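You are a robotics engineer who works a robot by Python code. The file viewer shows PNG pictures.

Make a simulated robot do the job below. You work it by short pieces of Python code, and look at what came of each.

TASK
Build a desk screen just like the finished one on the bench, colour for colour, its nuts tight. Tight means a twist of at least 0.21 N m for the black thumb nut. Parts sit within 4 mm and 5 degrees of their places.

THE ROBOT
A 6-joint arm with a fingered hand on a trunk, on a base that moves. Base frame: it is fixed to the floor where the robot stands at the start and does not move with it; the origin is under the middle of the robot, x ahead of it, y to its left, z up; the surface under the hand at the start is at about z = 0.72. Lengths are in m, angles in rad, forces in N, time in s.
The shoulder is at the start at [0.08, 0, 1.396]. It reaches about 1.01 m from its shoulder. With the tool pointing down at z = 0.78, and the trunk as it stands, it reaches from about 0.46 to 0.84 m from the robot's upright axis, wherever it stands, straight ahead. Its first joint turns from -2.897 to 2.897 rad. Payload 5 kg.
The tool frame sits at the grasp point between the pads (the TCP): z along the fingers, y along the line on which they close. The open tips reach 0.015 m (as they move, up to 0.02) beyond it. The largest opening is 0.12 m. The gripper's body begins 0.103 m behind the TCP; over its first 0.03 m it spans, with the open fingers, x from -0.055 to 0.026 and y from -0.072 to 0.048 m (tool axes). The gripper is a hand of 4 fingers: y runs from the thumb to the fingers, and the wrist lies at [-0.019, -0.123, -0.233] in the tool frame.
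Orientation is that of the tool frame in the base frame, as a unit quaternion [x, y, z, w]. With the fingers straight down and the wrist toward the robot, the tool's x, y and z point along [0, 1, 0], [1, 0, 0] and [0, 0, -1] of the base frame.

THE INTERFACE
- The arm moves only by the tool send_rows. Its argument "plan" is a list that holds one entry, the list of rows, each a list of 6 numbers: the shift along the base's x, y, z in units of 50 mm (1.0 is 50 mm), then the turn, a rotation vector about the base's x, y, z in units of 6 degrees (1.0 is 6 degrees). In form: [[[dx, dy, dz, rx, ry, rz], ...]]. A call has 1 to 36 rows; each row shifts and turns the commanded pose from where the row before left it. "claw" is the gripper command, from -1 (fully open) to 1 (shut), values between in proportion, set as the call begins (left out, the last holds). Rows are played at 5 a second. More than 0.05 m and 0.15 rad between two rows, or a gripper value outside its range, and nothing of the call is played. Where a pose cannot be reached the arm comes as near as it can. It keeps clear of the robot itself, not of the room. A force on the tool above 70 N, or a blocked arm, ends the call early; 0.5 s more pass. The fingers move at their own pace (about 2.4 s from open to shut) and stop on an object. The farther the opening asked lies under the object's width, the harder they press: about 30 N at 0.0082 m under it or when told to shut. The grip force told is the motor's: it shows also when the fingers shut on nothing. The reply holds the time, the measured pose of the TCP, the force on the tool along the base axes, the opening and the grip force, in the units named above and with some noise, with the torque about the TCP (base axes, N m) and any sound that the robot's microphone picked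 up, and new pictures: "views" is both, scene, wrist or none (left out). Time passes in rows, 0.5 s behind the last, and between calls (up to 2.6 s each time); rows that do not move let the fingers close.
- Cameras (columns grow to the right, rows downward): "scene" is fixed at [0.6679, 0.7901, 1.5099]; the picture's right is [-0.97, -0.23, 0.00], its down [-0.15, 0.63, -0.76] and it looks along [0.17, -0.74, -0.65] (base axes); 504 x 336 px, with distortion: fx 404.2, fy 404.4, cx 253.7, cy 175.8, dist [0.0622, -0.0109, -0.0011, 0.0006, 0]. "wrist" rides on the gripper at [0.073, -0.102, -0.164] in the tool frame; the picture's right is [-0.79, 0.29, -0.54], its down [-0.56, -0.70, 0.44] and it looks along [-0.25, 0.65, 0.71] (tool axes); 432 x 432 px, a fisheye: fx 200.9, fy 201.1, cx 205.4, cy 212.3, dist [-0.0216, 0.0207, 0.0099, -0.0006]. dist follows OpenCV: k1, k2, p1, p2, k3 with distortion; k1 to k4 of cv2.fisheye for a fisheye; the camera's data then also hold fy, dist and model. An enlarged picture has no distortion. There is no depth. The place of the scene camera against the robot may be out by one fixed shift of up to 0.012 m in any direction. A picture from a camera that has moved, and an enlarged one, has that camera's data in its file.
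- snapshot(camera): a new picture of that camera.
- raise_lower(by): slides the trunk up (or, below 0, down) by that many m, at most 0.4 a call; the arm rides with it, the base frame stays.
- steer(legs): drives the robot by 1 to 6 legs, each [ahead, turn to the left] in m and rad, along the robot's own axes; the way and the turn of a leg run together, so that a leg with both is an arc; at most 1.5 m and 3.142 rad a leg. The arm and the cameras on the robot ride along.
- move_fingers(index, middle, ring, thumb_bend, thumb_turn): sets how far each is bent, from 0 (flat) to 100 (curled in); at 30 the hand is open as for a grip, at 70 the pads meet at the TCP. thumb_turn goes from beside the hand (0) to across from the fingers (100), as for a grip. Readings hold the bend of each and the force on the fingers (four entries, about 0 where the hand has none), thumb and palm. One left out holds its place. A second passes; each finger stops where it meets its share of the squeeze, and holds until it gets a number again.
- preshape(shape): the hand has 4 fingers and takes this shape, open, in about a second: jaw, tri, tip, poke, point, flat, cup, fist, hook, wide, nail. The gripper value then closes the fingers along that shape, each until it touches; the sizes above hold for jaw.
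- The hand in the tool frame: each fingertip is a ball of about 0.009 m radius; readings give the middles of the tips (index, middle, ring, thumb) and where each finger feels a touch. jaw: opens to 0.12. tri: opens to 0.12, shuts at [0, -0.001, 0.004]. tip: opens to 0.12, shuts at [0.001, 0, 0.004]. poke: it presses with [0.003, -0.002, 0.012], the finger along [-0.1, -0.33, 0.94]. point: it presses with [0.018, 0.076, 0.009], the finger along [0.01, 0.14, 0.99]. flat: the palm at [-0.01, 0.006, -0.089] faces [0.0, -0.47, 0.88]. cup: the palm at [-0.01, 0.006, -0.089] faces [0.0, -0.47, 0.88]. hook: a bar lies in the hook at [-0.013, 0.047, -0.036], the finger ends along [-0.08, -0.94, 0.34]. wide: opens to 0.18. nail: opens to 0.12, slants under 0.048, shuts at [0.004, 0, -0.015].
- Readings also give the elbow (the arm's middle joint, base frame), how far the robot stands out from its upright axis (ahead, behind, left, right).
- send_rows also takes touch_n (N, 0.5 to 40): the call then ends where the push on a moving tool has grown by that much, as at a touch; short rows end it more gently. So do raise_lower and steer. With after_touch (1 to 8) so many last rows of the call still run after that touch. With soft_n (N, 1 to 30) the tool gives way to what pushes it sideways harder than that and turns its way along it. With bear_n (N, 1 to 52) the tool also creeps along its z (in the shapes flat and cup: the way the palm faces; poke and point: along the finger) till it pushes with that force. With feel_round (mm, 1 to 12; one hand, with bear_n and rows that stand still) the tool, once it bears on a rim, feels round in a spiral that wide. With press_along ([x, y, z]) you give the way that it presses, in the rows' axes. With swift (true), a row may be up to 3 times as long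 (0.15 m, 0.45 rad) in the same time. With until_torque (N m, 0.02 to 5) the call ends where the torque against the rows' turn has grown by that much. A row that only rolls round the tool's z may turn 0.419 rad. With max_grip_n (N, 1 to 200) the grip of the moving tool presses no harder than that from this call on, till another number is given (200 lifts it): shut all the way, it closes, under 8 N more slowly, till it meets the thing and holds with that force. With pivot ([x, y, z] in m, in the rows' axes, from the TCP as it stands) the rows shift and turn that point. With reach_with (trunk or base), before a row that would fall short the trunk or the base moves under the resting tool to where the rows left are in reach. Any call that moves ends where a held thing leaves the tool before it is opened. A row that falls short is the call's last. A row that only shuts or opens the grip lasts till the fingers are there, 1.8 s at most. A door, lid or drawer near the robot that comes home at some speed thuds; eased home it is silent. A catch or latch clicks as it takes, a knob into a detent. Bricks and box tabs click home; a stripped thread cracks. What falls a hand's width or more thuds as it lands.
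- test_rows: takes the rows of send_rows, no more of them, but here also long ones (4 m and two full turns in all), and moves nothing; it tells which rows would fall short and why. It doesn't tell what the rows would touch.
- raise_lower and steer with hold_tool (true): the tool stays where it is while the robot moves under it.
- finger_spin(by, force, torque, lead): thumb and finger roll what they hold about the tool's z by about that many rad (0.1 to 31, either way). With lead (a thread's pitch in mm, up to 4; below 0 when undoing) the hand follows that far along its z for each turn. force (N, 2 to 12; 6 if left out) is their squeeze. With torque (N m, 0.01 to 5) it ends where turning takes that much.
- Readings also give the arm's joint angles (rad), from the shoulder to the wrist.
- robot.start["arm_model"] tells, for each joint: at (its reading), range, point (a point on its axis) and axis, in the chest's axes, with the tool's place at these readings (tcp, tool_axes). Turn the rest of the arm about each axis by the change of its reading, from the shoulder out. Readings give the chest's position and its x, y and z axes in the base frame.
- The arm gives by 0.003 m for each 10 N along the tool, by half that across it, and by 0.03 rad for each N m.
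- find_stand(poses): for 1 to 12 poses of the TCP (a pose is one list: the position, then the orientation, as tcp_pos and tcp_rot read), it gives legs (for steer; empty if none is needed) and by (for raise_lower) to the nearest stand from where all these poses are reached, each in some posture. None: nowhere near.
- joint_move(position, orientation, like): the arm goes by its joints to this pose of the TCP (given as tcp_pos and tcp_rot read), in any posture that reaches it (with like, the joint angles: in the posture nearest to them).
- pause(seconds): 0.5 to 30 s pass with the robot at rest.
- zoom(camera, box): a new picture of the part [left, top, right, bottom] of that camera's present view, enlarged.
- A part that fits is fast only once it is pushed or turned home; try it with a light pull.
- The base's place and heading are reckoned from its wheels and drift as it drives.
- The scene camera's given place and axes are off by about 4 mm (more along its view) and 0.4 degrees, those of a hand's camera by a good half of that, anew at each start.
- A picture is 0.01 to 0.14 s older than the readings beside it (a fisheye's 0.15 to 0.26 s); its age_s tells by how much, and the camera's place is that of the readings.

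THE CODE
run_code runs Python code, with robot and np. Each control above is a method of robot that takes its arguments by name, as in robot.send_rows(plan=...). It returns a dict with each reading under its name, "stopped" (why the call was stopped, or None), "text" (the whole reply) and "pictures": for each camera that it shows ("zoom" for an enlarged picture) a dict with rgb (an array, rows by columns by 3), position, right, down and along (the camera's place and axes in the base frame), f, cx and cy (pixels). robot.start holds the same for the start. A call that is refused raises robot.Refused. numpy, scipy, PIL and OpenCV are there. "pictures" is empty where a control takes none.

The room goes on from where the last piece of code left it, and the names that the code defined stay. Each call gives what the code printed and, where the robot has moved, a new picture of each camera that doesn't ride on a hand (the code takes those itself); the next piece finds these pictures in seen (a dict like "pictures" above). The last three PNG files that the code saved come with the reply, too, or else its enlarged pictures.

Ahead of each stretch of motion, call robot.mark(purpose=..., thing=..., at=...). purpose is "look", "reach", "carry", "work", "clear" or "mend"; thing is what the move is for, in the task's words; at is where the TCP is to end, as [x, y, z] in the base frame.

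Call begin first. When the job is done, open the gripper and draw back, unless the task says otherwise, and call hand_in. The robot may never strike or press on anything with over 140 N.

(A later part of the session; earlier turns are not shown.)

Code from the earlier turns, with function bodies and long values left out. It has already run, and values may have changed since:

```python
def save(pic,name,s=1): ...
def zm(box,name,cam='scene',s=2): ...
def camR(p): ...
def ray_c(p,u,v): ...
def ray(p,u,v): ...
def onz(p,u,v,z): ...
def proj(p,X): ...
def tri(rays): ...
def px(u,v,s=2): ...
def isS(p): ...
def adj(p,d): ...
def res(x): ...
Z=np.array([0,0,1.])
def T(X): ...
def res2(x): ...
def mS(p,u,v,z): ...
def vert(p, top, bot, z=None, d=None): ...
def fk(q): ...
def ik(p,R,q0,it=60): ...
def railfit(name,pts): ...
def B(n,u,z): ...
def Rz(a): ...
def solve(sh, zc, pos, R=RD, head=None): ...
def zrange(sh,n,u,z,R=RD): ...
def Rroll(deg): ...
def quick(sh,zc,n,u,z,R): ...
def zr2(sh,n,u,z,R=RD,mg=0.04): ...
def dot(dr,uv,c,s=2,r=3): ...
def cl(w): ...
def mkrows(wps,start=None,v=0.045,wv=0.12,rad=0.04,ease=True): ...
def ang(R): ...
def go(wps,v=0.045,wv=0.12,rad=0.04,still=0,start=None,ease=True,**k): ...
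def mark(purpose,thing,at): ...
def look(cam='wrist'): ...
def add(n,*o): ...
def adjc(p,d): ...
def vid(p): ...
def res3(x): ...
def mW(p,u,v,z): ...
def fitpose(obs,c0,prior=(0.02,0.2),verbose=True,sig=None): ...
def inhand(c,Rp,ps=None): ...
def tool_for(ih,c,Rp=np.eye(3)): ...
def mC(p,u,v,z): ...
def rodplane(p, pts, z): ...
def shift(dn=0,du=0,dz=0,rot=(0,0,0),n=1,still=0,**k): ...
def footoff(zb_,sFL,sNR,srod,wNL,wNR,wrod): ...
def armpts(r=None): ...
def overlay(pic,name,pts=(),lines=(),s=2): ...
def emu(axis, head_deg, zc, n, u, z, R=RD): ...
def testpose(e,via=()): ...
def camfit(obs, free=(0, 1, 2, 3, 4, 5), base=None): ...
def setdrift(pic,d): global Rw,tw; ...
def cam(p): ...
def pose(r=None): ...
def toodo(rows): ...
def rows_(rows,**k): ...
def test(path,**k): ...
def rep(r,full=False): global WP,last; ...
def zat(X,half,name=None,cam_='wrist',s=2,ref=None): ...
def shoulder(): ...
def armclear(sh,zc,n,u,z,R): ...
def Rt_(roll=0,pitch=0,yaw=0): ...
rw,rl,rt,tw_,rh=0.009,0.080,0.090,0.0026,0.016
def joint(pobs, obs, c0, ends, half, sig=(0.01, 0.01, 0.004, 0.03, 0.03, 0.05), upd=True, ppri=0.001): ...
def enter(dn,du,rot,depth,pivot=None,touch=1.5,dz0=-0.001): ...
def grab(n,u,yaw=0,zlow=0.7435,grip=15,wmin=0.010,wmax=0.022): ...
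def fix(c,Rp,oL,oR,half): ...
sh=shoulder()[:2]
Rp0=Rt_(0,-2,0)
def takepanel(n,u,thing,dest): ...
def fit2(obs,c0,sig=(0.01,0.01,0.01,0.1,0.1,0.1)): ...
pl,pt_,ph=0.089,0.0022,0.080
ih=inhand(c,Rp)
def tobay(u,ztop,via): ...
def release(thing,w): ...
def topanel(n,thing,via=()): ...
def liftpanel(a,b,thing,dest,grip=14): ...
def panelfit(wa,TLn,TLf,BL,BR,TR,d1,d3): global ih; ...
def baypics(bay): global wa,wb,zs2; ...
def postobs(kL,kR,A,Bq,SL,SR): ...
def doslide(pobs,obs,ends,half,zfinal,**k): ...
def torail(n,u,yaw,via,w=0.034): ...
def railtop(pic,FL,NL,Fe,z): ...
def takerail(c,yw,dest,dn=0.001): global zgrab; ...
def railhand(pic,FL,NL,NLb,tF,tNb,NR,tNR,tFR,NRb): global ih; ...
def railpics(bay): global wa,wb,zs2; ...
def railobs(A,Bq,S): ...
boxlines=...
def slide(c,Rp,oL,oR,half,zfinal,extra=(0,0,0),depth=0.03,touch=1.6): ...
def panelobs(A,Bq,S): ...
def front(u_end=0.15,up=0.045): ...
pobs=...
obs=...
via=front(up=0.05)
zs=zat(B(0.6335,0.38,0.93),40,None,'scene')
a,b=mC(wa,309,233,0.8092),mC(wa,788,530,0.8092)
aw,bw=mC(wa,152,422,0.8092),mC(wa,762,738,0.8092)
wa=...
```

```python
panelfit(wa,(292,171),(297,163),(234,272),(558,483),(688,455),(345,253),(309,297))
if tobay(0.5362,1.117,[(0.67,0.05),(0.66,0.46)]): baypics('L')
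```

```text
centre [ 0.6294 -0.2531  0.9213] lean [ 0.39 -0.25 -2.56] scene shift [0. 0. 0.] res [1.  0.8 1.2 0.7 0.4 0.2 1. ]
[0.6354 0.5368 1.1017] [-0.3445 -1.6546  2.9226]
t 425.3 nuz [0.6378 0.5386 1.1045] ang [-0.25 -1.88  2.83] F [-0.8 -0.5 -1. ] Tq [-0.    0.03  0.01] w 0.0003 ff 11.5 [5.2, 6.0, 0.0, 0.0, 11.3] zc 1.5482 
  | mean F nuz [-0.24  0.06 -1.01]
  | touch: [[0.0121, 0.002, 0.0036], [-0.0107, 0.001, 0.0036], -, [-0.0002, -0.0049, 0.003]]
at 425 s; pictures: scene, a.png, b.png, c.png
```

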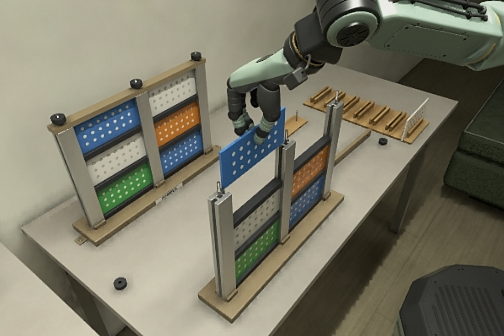

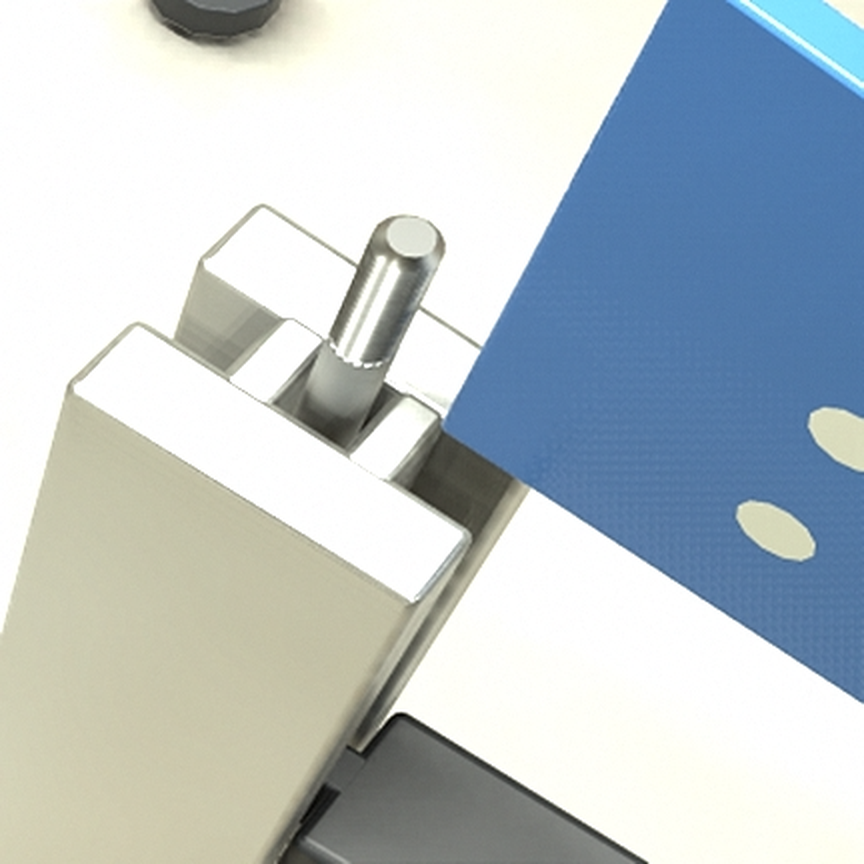

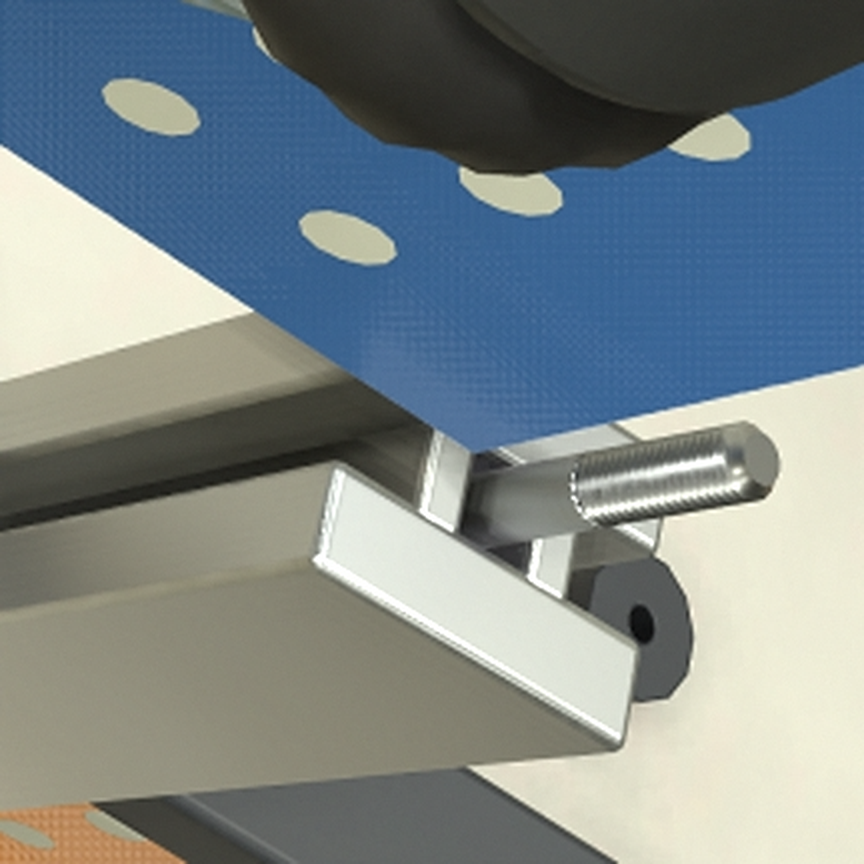

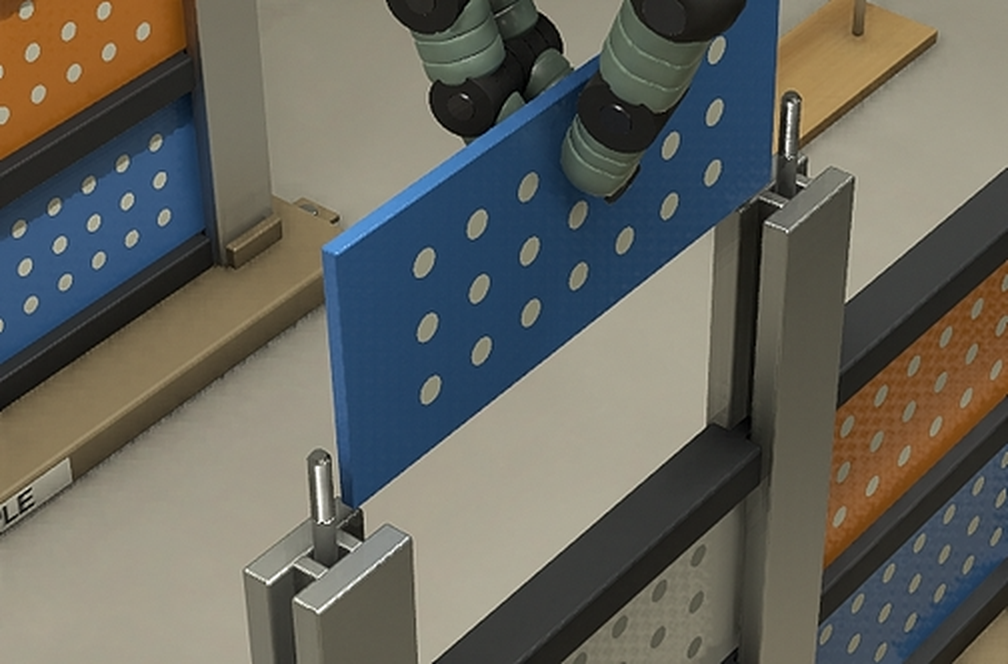

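```python
pobs=postobs(1,2,[(262,204),(201,262),(137,321),(68,390),(413,604),(472,536)],[(337,461),(313,560),(620,751),(639,648)],[(244,569),(317,614),(412,537),(387,523)],[(764,221),(786,233),(855,176),(833,166)])
obs=panelobs([(443,430),None,(776,530)],[(473,453),(348,237),(151,107)],[(335,254),(322,247),(355,507),(425,263),(430,390),(714,112),(712,173)])
print(doslide(pobs,obs,(1,2),ph,1.0285))
zs=zat(B(0.6335,0.53,0.99),40,None,'scene')
overlay(zs,'a.png',lines=boxlines((0.6335,0.5362,1.0285),0.0022,0.08,0.08,(255,0,255)))
```

```text
part [0.6346 0.5375 1.1187] lean [-0.49  0.11 -0.44] cam [-0.0006 -0.0013  0.0012] [ 0.    0.19 -0.07] maxres [0.8 0.8 1.5 0.5 0.4 1.2 0.6 1.3 1.6 0.9 0.6 1.1 0.7 0.8 0.1 2.  1.1 1.2 0.3 0.5 0.8 0.9 0.5 0.3 0.1 0.3 0.8 0.8 0.2 0.8]
{1: (array([0.6335, 0.6358]), -0.4), 2: (array([0.6333, 0.4364]), 0.5)}
left end off [0.0017 0.001  0.0082] right end off [0.0006 0.0004 0.0097]
t 427.4 nuz [0.6348 0.5354 1.0885] ang [-0.09 -1.85  2.99] F [-0.8 -0.8 -0.7] Tq [ 0.02 -0.02 -0.01] w 0.0003 ff 11.9 [5.2, 6.4, 0.0, 0.0, 11.7] zc 1.5482 STOP
  | touch: [[0.0118, 0.0018, 0.0044], [-0.0105, 0.0013, 0.0035], -, [-0.0004, -0.0047, 0.0039]]
  | stopped in row 8: the force on the tool changed by as much as was asked; the commanded pose now lies on the row's line, as far along as the tool got
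stopped at entry
False
at 427 s; pictures: scene, a.png
```

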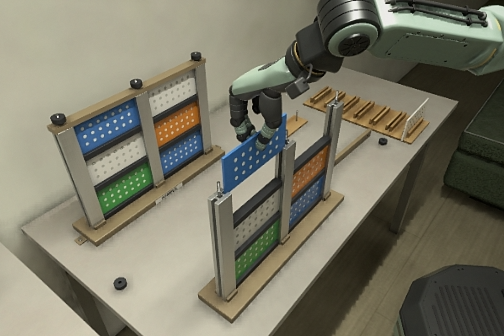

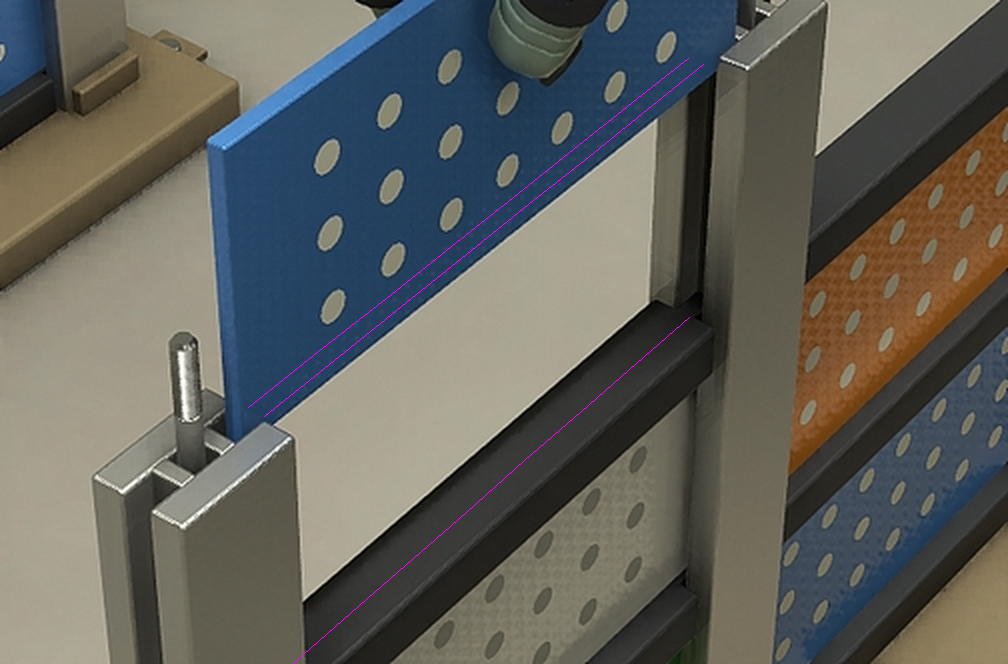

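```python
r=shift(0,0,-0.012,n=4,touch_n=2.5)
if r['stopped'] is None:
    left=pose()[0][2]-1.0143
    rep(robot.raise_lower(by=-float(left-0.010)))
    left=pose()[0][2]-1.0143
    shift(0,0,-(left+0.006),n=int(np.ceil((left+0.006)/0.0024)),touch_n=1.8)
zs=zat(B(0.6335,0.53,0.99),40,None,'scene')
overlay(zs,'a.png',lines=boxlines((0.6335,0.5362,1.0285),0.0022,0.08,0.08,(255,0,255)))
```

```text
t 429.0 nuz [0.6358 0.536  1.0769] ang [-0.09 -1.85  2.99] F [-0.3  0.3 -0.8] Tq [ 0.04 -0.   -0.01] w 0.0003 ff 11.9 [5.3, 6.5, 0.1, 0.1, 11.7] zc 1.5482 
  | touch: [[0.0124, 0.0023, 0.004], [-0.0113, 0.0009, 0.0042], -, [0.0, -0.0043, 0.0039]]
t 430.2 nuz [0.6348 0.537  1.0251] ang [ 0.1  -1.97  2.83] F [ 0.3  2.1 -1.3] Tq [ 0.02 -0.    0.04] w 0.0003 ff 11.9 [5.3, 6.7, 0.1, 0.0, 11.5] zc 1.4965 
  | touch: [[0.0122, 0.0018, 0.0046], [-0.0107, 0.0008, 0.0041], -, [0.0, -0.0041, 0.0039]]
t 432.2 nuz [0.6347 0.5361 1.0133] ang [ 0.07 -1.81  2.83] F [ 0.4  0.4 -1.4] Tq [-0.02  0.02 -0.05] w 0.0003 ff 11.3 [5.6, 6.8, 0.0, 0.1, 12.1] zc 1.4965 STOP
  | touch: [[0.0121, 0.0027, 0.0038], [-0.01, 0.0018, 0.0037], -, [-0.0001, -0.0047, 0.0038]]
  | stopped in row 7: the force on the tool changed by as much as was asked; the commanded pose now lies on the row's line, as far along as the tool got
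at 432 s; pictures: scene, a.png
```

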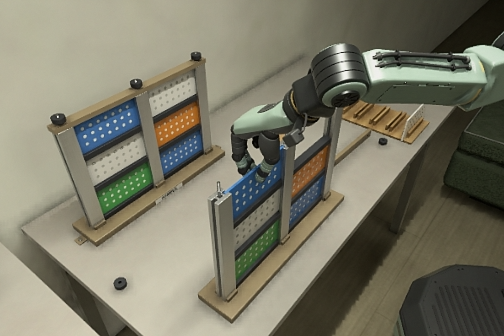

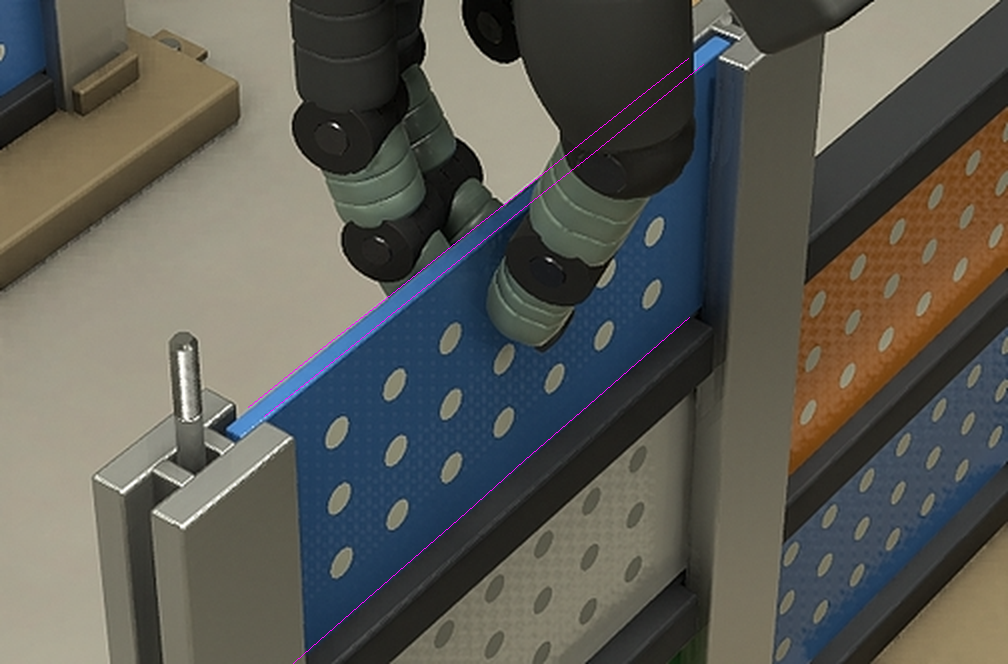

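```python
release('blue panel',0.022)
via=front(up=0.055)
print([T(v[0]) for v in via])
if topanel(0.5712,'white panel',via):
    wa=zat(B(0.5715,-0.23,0.80),90,'a.png')
```

```text
t 433.7 nuz [0.6346 0.5362 1.0131] ang [ 0.01 -1.91  2.83] F [ 0.7  0.3 -0.6] Tq [ 0.    0.02 -0.01] w 0.0216 ff 0.1 [0.0, 0.1, 0.0, 0.1, 0.0] zc 1.4966 
  | mean F nuz [0.22 0.04 0.11]
[array([0.6346, 0.5362, 1.0681]), array([0.545 , 0.5312, 1.0801]), array([0.545, 0.15 , 0.92 ])]
t 439.4 nuz [ 0.5716 -0.2508  0.8384] ang [ 0.16 -1.87  0.1 ] F [-0.6  0.1  0.1] Tq [ 0.02 -0.02 -0.02] w 0.0217 ff 0.2 [0.0, 0.0, 0.0, 0.0, 0.0] zc 1.4966 
  | mean F nuz [ 0.17 -0.46 -0.15]
at 439 s; pictures: scene, a.png
```

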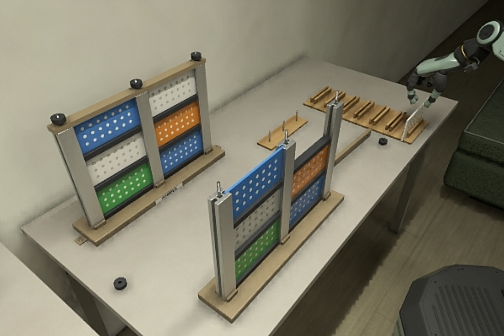

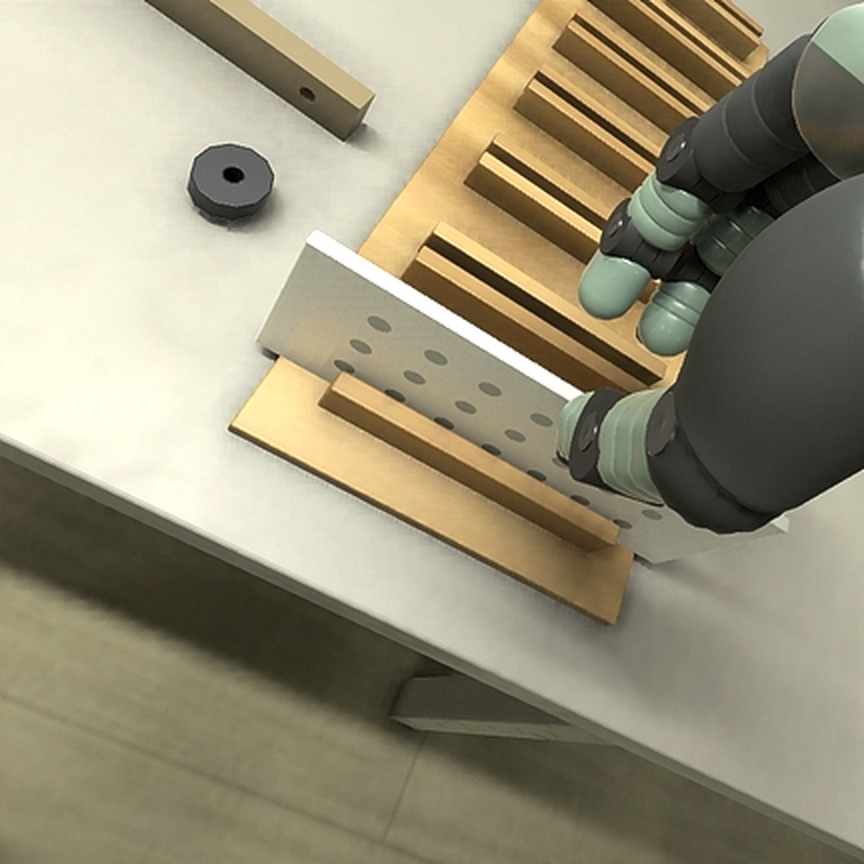

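```python
a,b=mC(wa,312,234,0.8092),mC(wa,789,526,0.8092);print(a,b,np.linalg.norm(a-b))
print('nutC',mC(wa,233,174,0.737),'bar end',mC(wa,375,94,0.747),mC(wa,362,109,0.747),mC(wa,343,141,0.721))
wNutC=zat(B(0.6155,-0.121,0.73),18,'b.png')
if abs(np.linalg.norm(a-b)-0.178)<0.004 and abs((a[0]+b[0])/2-0.571)<0.004:
    if liftpanel(a,b,'white panel',B(0.6338,0.3362,1.10)):
        wa=zat(pose()[0]-Z*0.02,110,'a.png')
```

```text
[ 0.5701 -0.1636  0.8092] [ 0.5696 -0.342   0.8092] 0.1784563406102183
nutC [ 0.6152 -0.1211  0.737 ] bar end [ 0.6784 -0.1412  0.747 ] [ 0.6675 -0.1414  0.747 ] [ 0.6674 -0.1402  0.721 ]
t 440.6 nuz [ 0.5722 -0.2535  0.7934] ang [ 0.16 -1.87  0.19] F [ 0.5 -0.8  0.4] Tq [ 0.01 -0.02  0.01] w 0.0217 ff 0.0 [0.0, 0.1, 0.0, 0.2, 0.0] zc 1.4969 
t 442.1 nuz [ 0.572  -0.2534  0.7931] ang [ 0.16 -1.87  0.1 ] F [-0.5  0.1 -0.2] Tq [ 0.02 -0.01 -0.02] w 0.0004 ff 11.8 [6.1, 5.2, 0.0, 0.0, 11.1] zc 1.4968 
  | mean F nuz [-0.08  0.03  0.1 ]
  | touch: [[0.0119, 0.0016, 0.0049], [-0.0122, 0.0013, 0.0039], -, [-0.0003, -0.0024, 0.003]]
[[0.0121, 0.0084, 0.0051], [-0.0125, 0.009, 0.004], [-0.0331, -0.008, -0.07], [-0.0002, -0.0094, 0.0035]]
t 443.1 nuz [ 0.5695 -0.2535  0.8316] ang [ 0.01 -1.91  0.1 ] F [-0.7  0.1 -1.6] Tq [ 0.04 -0.05  0.02] w 0.0003 ff 12.0 [6.0, 5.4, 0.0, 0.1, 11.4] zc 1.4969 
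  | touch: [[0.0118, 0.0025, 0.0053], [-0.0116, 0.0022, 0.0036], -, [-0.0001, -0.0028, 0.0038]]
t 444.4 nuz [ 0.5712 -0.2526  0.8841] ang [ 0.01 -1.91  0.1 ] F [-0.8 -0.6 -1.4] Tq [ 0.03  0.03 -0.02] w 0.0003 ff 11.6 [6.0, 5.4, 0.0, 0.0, 11.4] zc 1.5493 
  | touch: [[0.013, 0.0015, 0.0053], [-0.0125, 0.0025, 0.004], -, [-0.0006, -0.003, 0.0043]]
t 444.9 nuz [ 0.5712 -0.2525  0.8843] ang [ 0.01 -1.91  0.1 ] F [-0.3  0.1 -0.9] Tq [0.03 0.   0.02] w 0.0003 ff 11.9 [5.9, 5.5, 0.1, 0.0, 11.4] zc 1.5493 
  | mean F nuz [-0.06 -0.03 -0.74]
  | touch: [[0.0117, 0.0023, 0.0043], [-0.0121, 0.0023, 0.0039], -, [0.0003, -0.0033, 0.0037]]
at 445 s; pictures: scene, b.png, a.png
```

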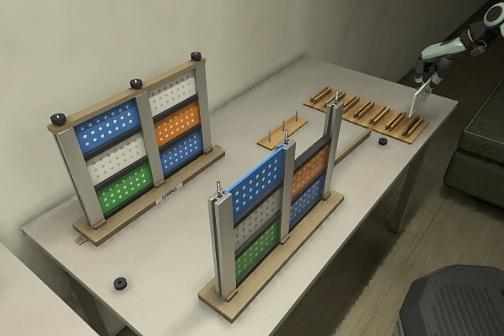

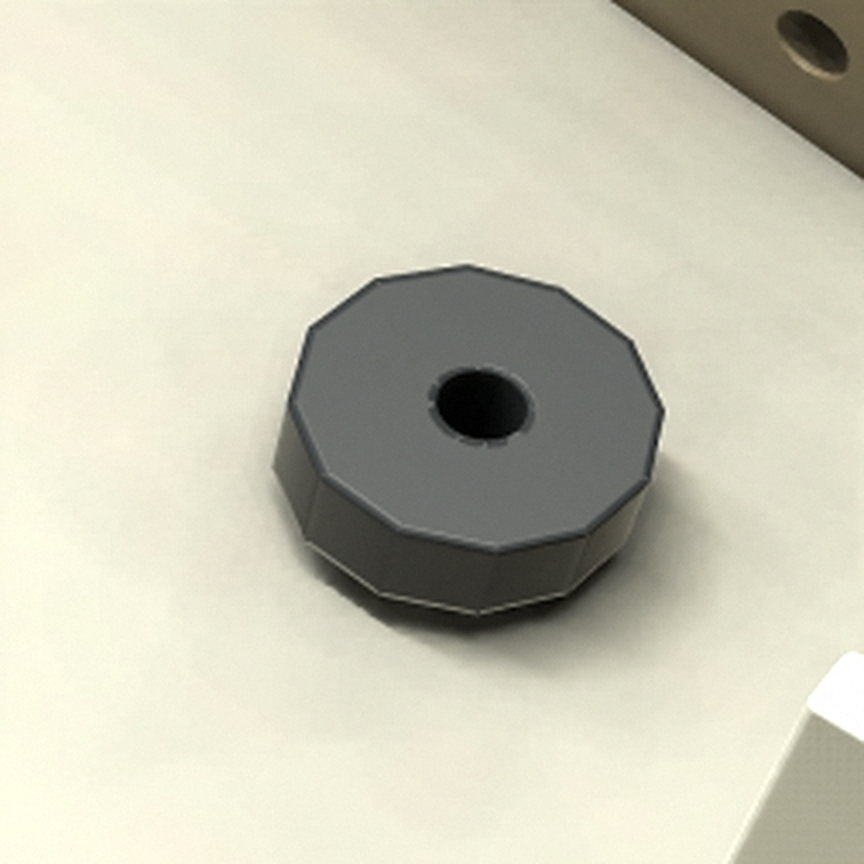

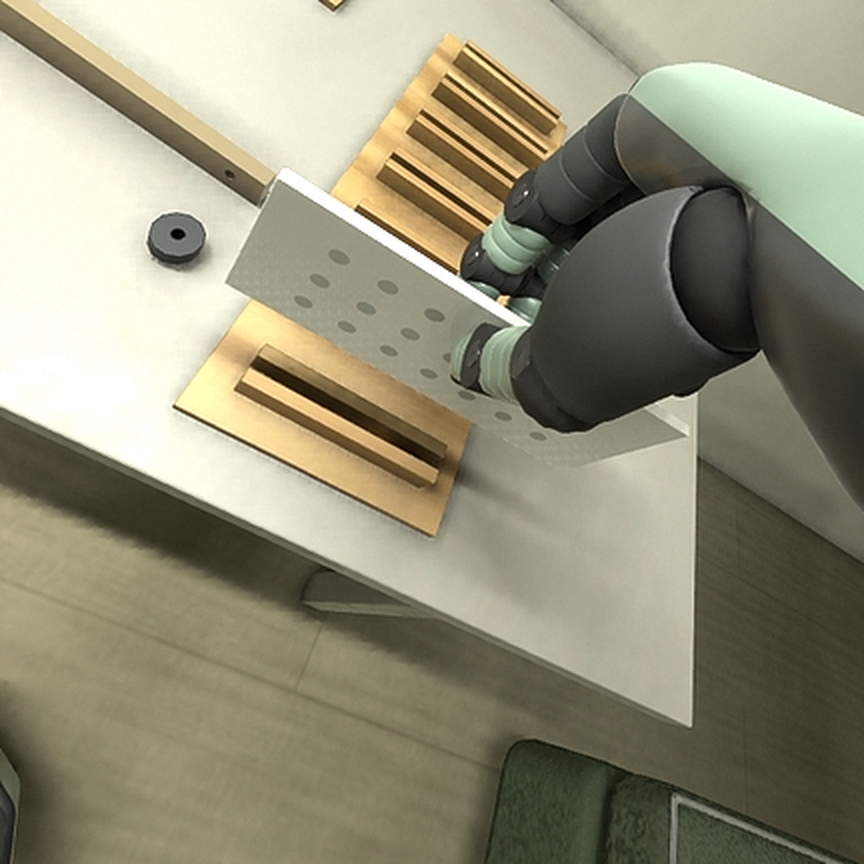

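```python
panelfit(wa,(278,176),(283,167),(226,282),(562,469),(688,436),(339,257),(303,302))
if tobay(0.3362,1.117,[(0.66,0.06)]): baypics('R')
```

```text
centre [ 0.5709 -0.2515  0.8997] lean [-0.6   0.3   0.93] scene shift [0. 0. 0.] res [0.6 1.  0.4 0.8 0.9 0.8 1.2]
[0.6341 0.3354 1.1016] [ 0.5889 -2.2035 -0.8451]
t 449.7 nuz [0.6315 0.3355 1.1025] ang [ 0.62 -2.43 -0.89] F [-0.3  0.2 -1.4] Tq [-0.    0.03 -0.02] w 0.0002 ff 12.1 [6.0, 5.1, 0.0, 0.0, 11.1] zc 1.5493 
  | mean F nuz [ 0.01  0.2  -1.15]
  | touch: [[0.0111, 0.0015, 0.0055], [-0.0118, 0.0034, 0.0043], -, [0.0001, -0.0039, 0.0038]]
at 450 s; pictures: scene, a.png, b.png, c.png
```

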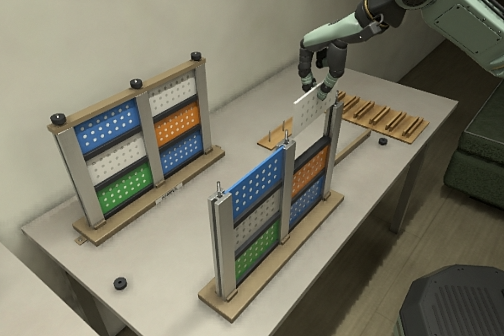

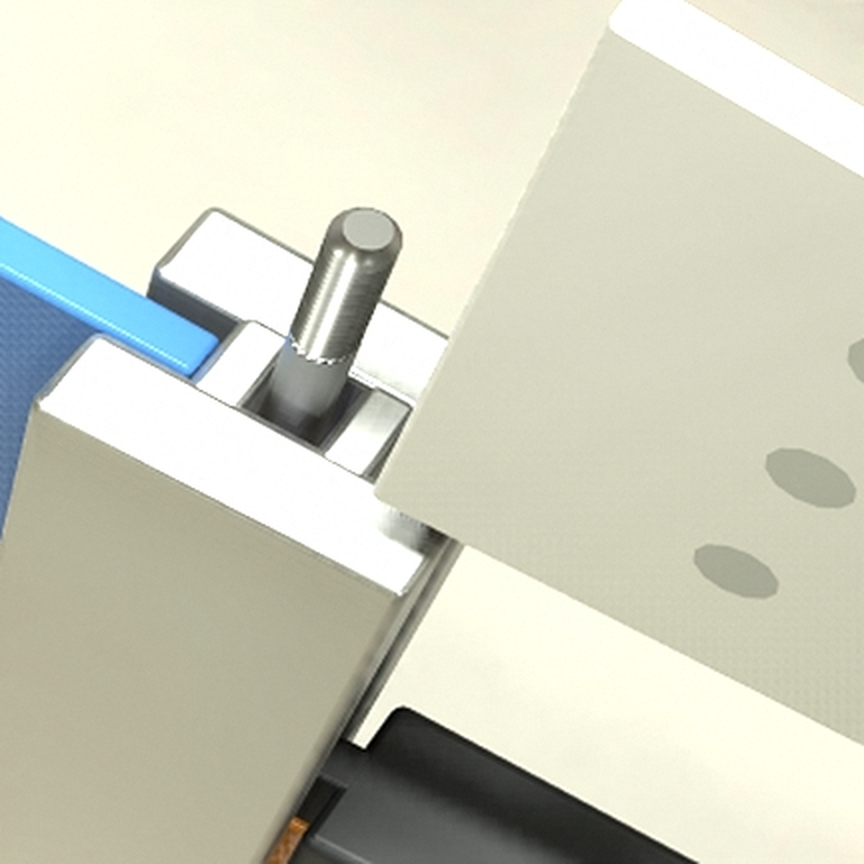

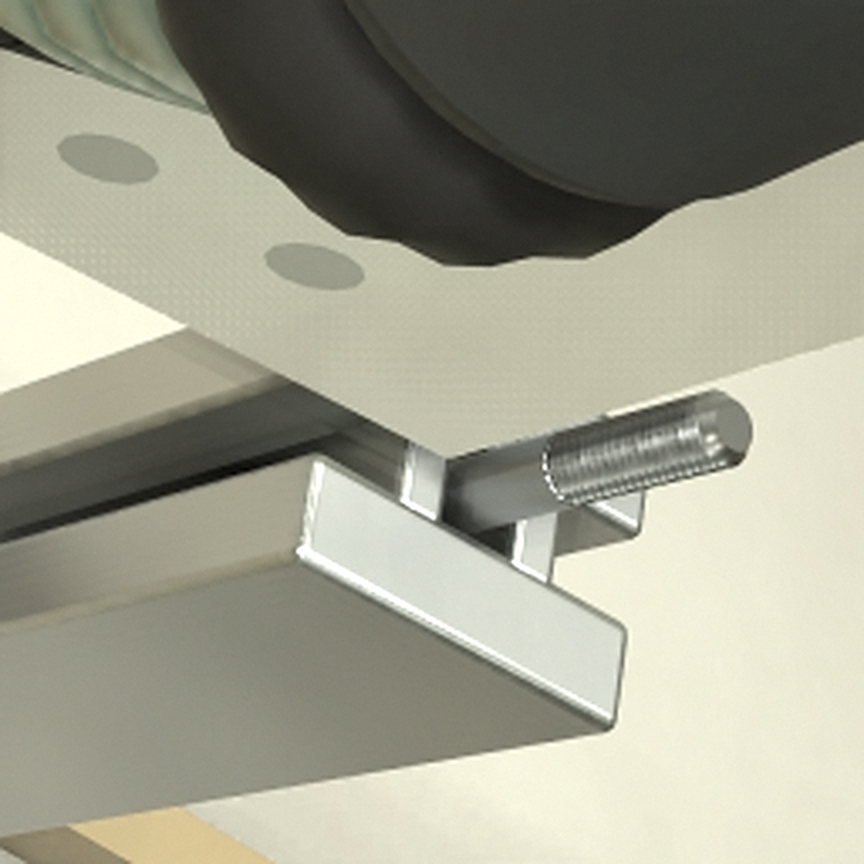

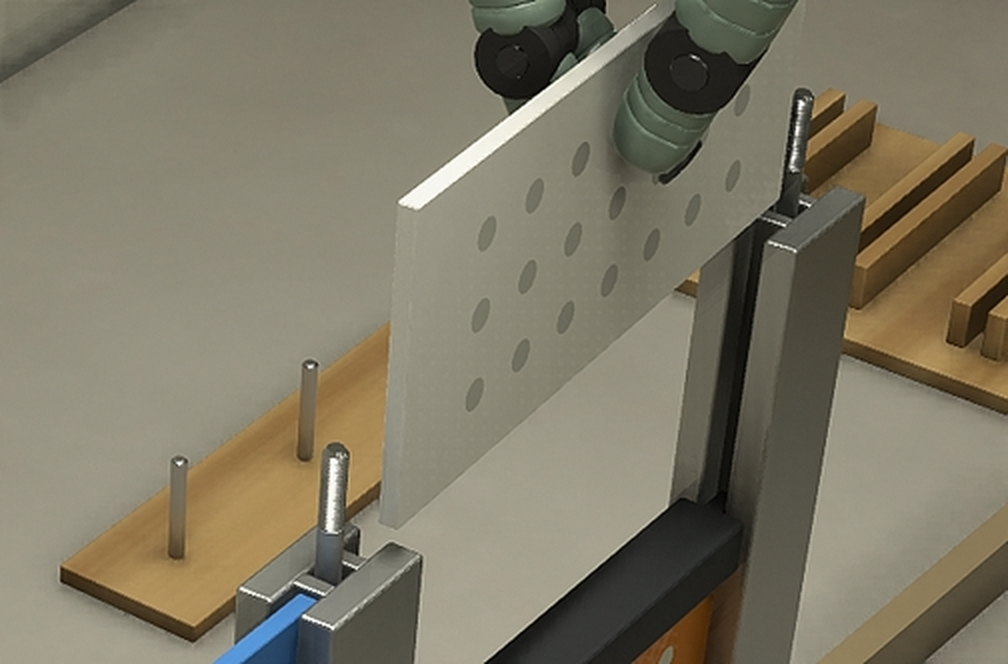

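```python
pobs=postobs(2,3,[(215,206),(156,270),(100,334),(35,404),(401,598),None],[(319,453),(297,553),(612,731),(627,627)],[(238,588),(333,631),(421,554),(392,542)],[(765,242),(793,252),(864,197),(838,188)])
obs=panelobs([(376,495),(609,22),(736,571)],[(448,459),(315,266),(108,158)],[(414,209),(398,203),(396,529),(487,233),(474,395),(742,99),(733,175)])
p,R=pose();c,Rp,oL,oR,x=joint(pobs,obs,T(p+R@ih[0]),(2,3),ph,sig=(0.01,0.01,0.004,0.05,0.05,0.05))
if max(np.abs(oL[:2]).max(),np.abs(oR[:2]).max())<0.007 and min(oL[2],oR[2])>0.004:
    print(slide(c,Rp,oL,oR,ph,1.0285,touch=1.8))
zs=zat(B(0.6335,0.38,1.0),40,None,'scene')
overlay(zs,'a.png',lines=boxlines((0.6335,0.3362,1.0285),0.0022,0.08,0.08,(255,0,255)))
```

```text
part [0.6307 0.3359 1.1185] lean [-0.05  0.75  1.97] cam [ 0.0004 -0.003   0.0008] [-0.13  0.26 -0.02] maxres [1.2 0.3 1.5 0.8 0.8 0.5 1.9 0.9 1.6 1.8 1.5 0.5 0.7 1.  0.2 0.6 1.1 1.4 1.  0.6 0.9 1.1 0.4 1.2 1.2 0.3 0.2 0.6 0.9 1.2]
{2: (array([0.6334, 0.4357]), 0.2), 3: (array([0.6334, 0.2361]), -0.7)}
left end off [-0.0068  0.0001  0.0086] right end off [-0.0009 -0.0002  0.0087]
t 451.8 nuz [0.6351 0.3354 1.0904] ang [ 0.6  -3.11 -2.58] F [-0.7  0.2 -0.8] Tq [ 0.    0.02 -0.01] w 0.0002 ff 12.2 [5.9, 5.5, 0.0, 0.0, 11.4] zc 1.5493 STOP
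  | touch: [[0.0113, 0.0012, 0.0054], [-0.0108, 0.0019, 0.0034], -, [-0.0004, -0.003, 0.0043]]
  | stopped in row 8: the force on the tool changed by as much as was asked; the commanded pose now lies on the row's line, as far along as the tool got
stopped at entry
False
at 452 s; pictures: scene, a.png
```

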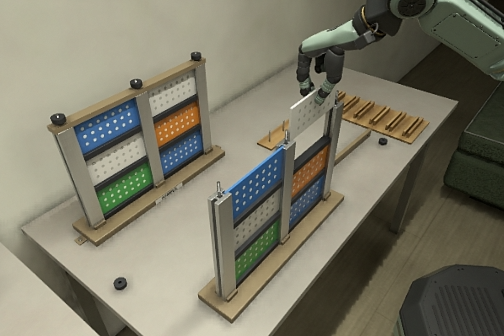

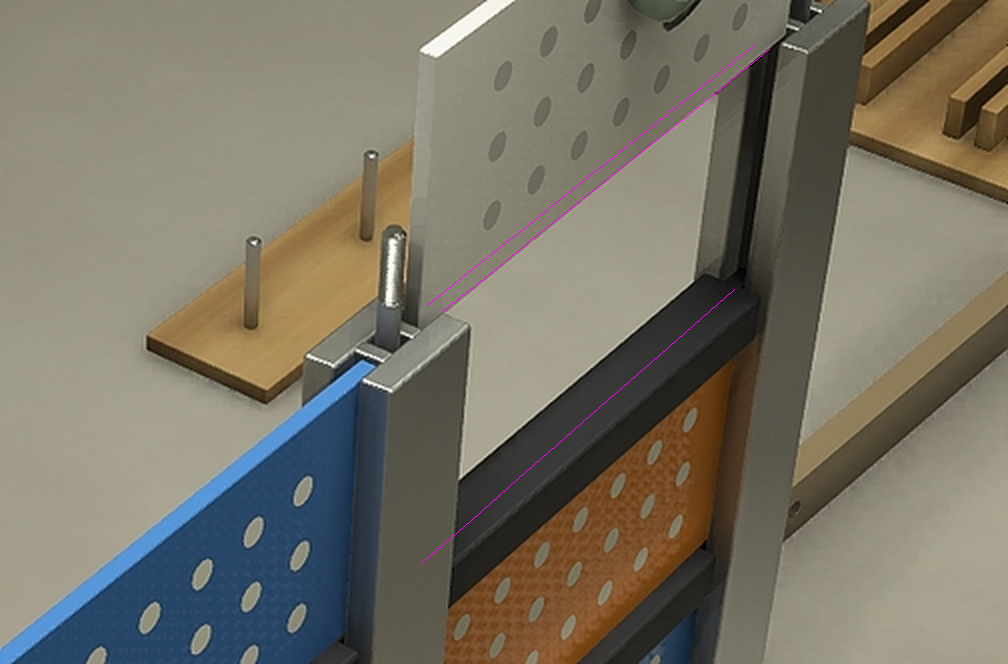

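```python
wa=zat(B(0.6335,0.425,1.035),22,'a.png')
wb=zat(B(0.6335,0.25,1.03),18,'b.png')
zs2=zat(B(0.6335,0.336,1.035),28,'c.png','scene')
```

```text
at 452 s; pictures: a.png, b.png, c.png
```

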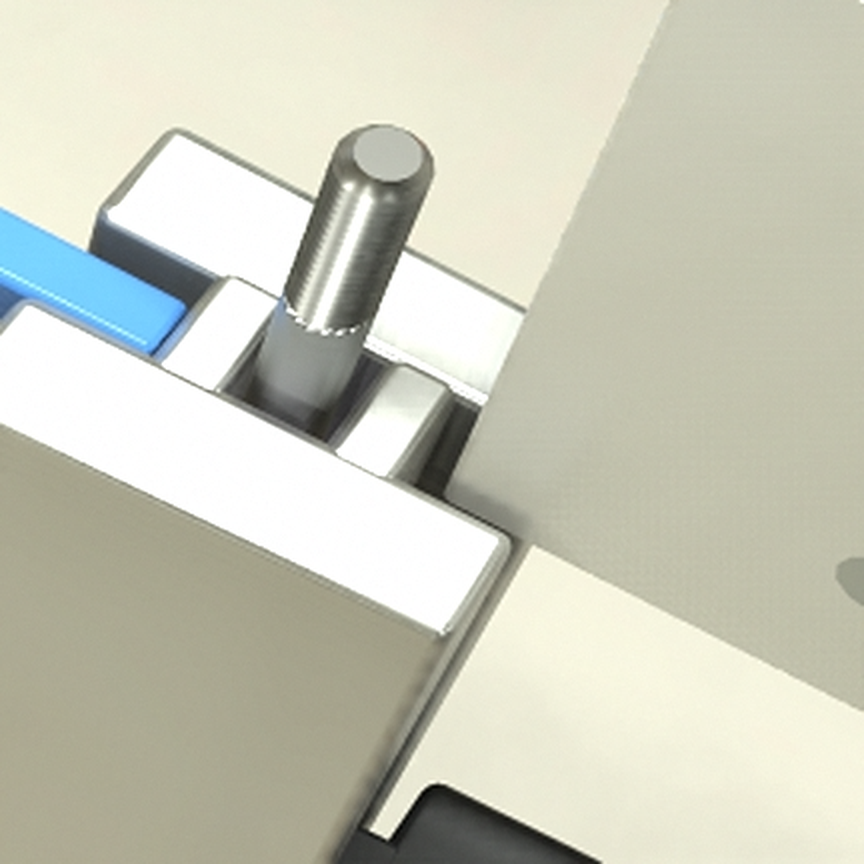

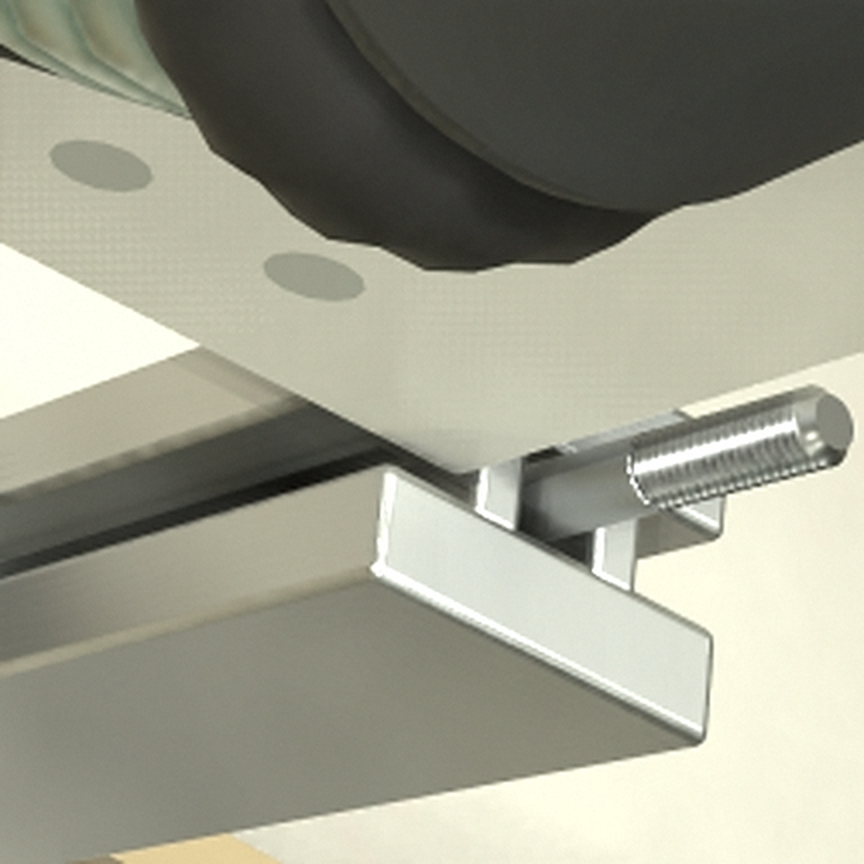

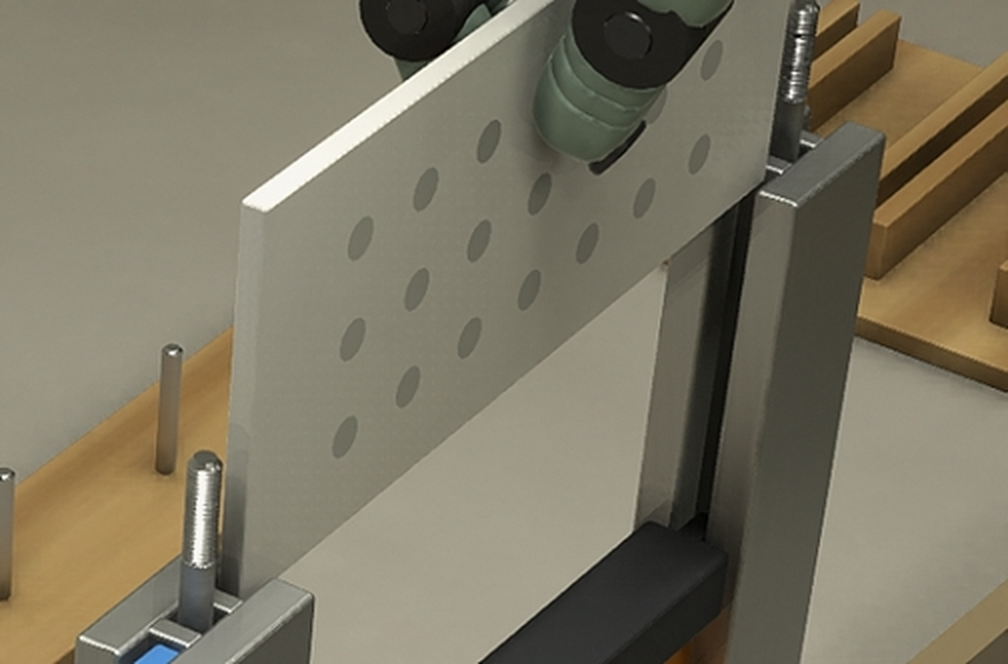

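```python
r=shift(0,0,-0.012,n=4,touch_n=2.5)
if r['stopped'] is None:
    left=pose()[0][2]-1.0125
    rep(robot.raise_lower(by=-float(left-0.010)))
    left=pose()[0][2]-1.0125
    shift(0,0,-(left+0.006),n=int(np.ceil((left+0.006)/0.0024)),touch_n=1.8)
zs=zat(B(0.6335,0.38,1.0),40,None,'scene')
overlay(zs,'a.png',lines=boxlines((0.6335,0.3362,1.0285),0.0022,0.08,0.08,(255,0,255)))
```

```text
t 452.8 nuz [0.6356 0.3354 1.0901] ang [ 0.6  -3.11 -2.58] F [ 0.1  0.7 -0.6] Tq [0.05 0.04 0.  ] w 0.0002 ff 11.9 [5.8, 5.5, 0.0, 0.0, 11.4] zc 1.5493 STOP
  | touch: [[0.0112, 0.0015, 0.0052], [-0.0124, 0.0022, 0.0037], -, [-0.0001, -0.003, 0.0044]]
  | stopped in row 2: the force on the tool changed by as much as was asked; the commanded pose now lies on the row's line, as far along as the tool got
at 453 s; pictures: scene, a.png
```

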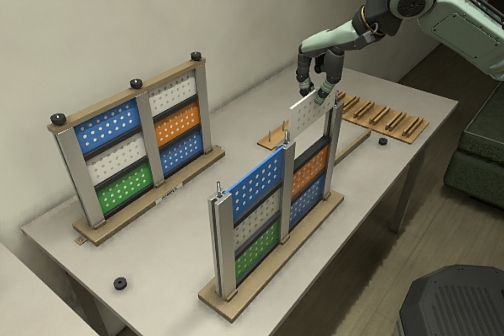

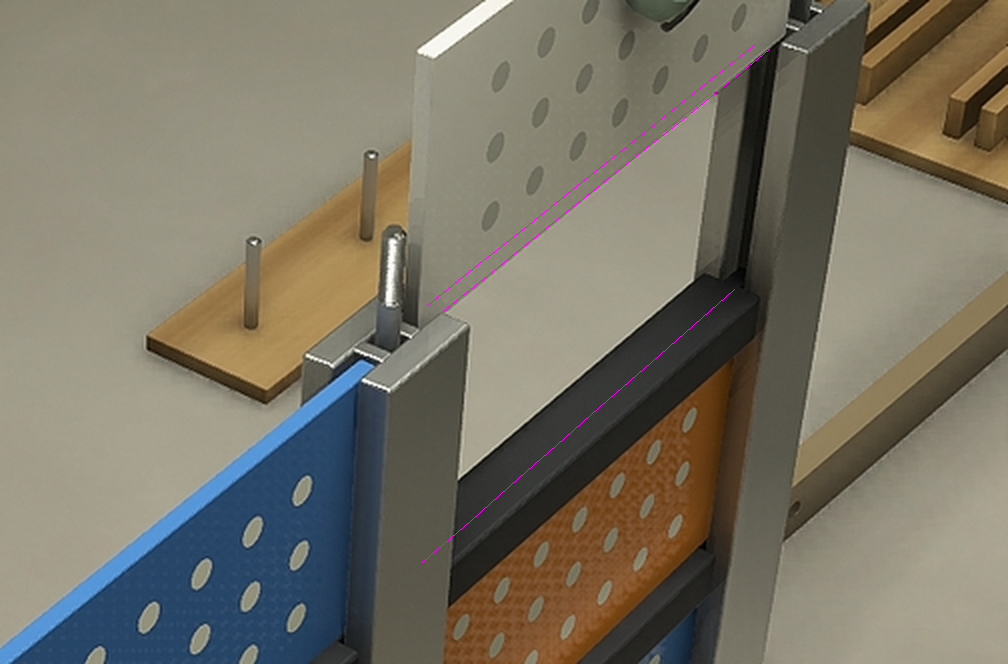

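```python
rep(robot.pause(seconds=0.6))
wa=zat(B(0.6335,0.415,1.04),30,'a.png')
wb=zat(B(0.6335,0.255,1.035),20,'b.png')
zs2=zat(B(0.6335,0.356,1.055),34,'c.png','scene')
```

```text
t 453.4 nuz [0.6355 0.3356 1.0899] ang [ 0.54 -3.2  -2.58] F [ 1.   0.7 -0.7] Tq [ 0.   -0.03  0.  ] w 0.0002 ff 12.7 [5.8, 5.6, 0.0, 0.2, 11.5] zc 1.5493 
  | mean F nuz [-0.03  0.46 -0.55]
  | touch: [[0.0111, 0.0012, 0.0051], [-0.0112, 0.0017, 0.0044], -, [0.0, -0.0038, 0.0038]]
at 453 s; pictures: scene, a.png, b.png, c.png
```

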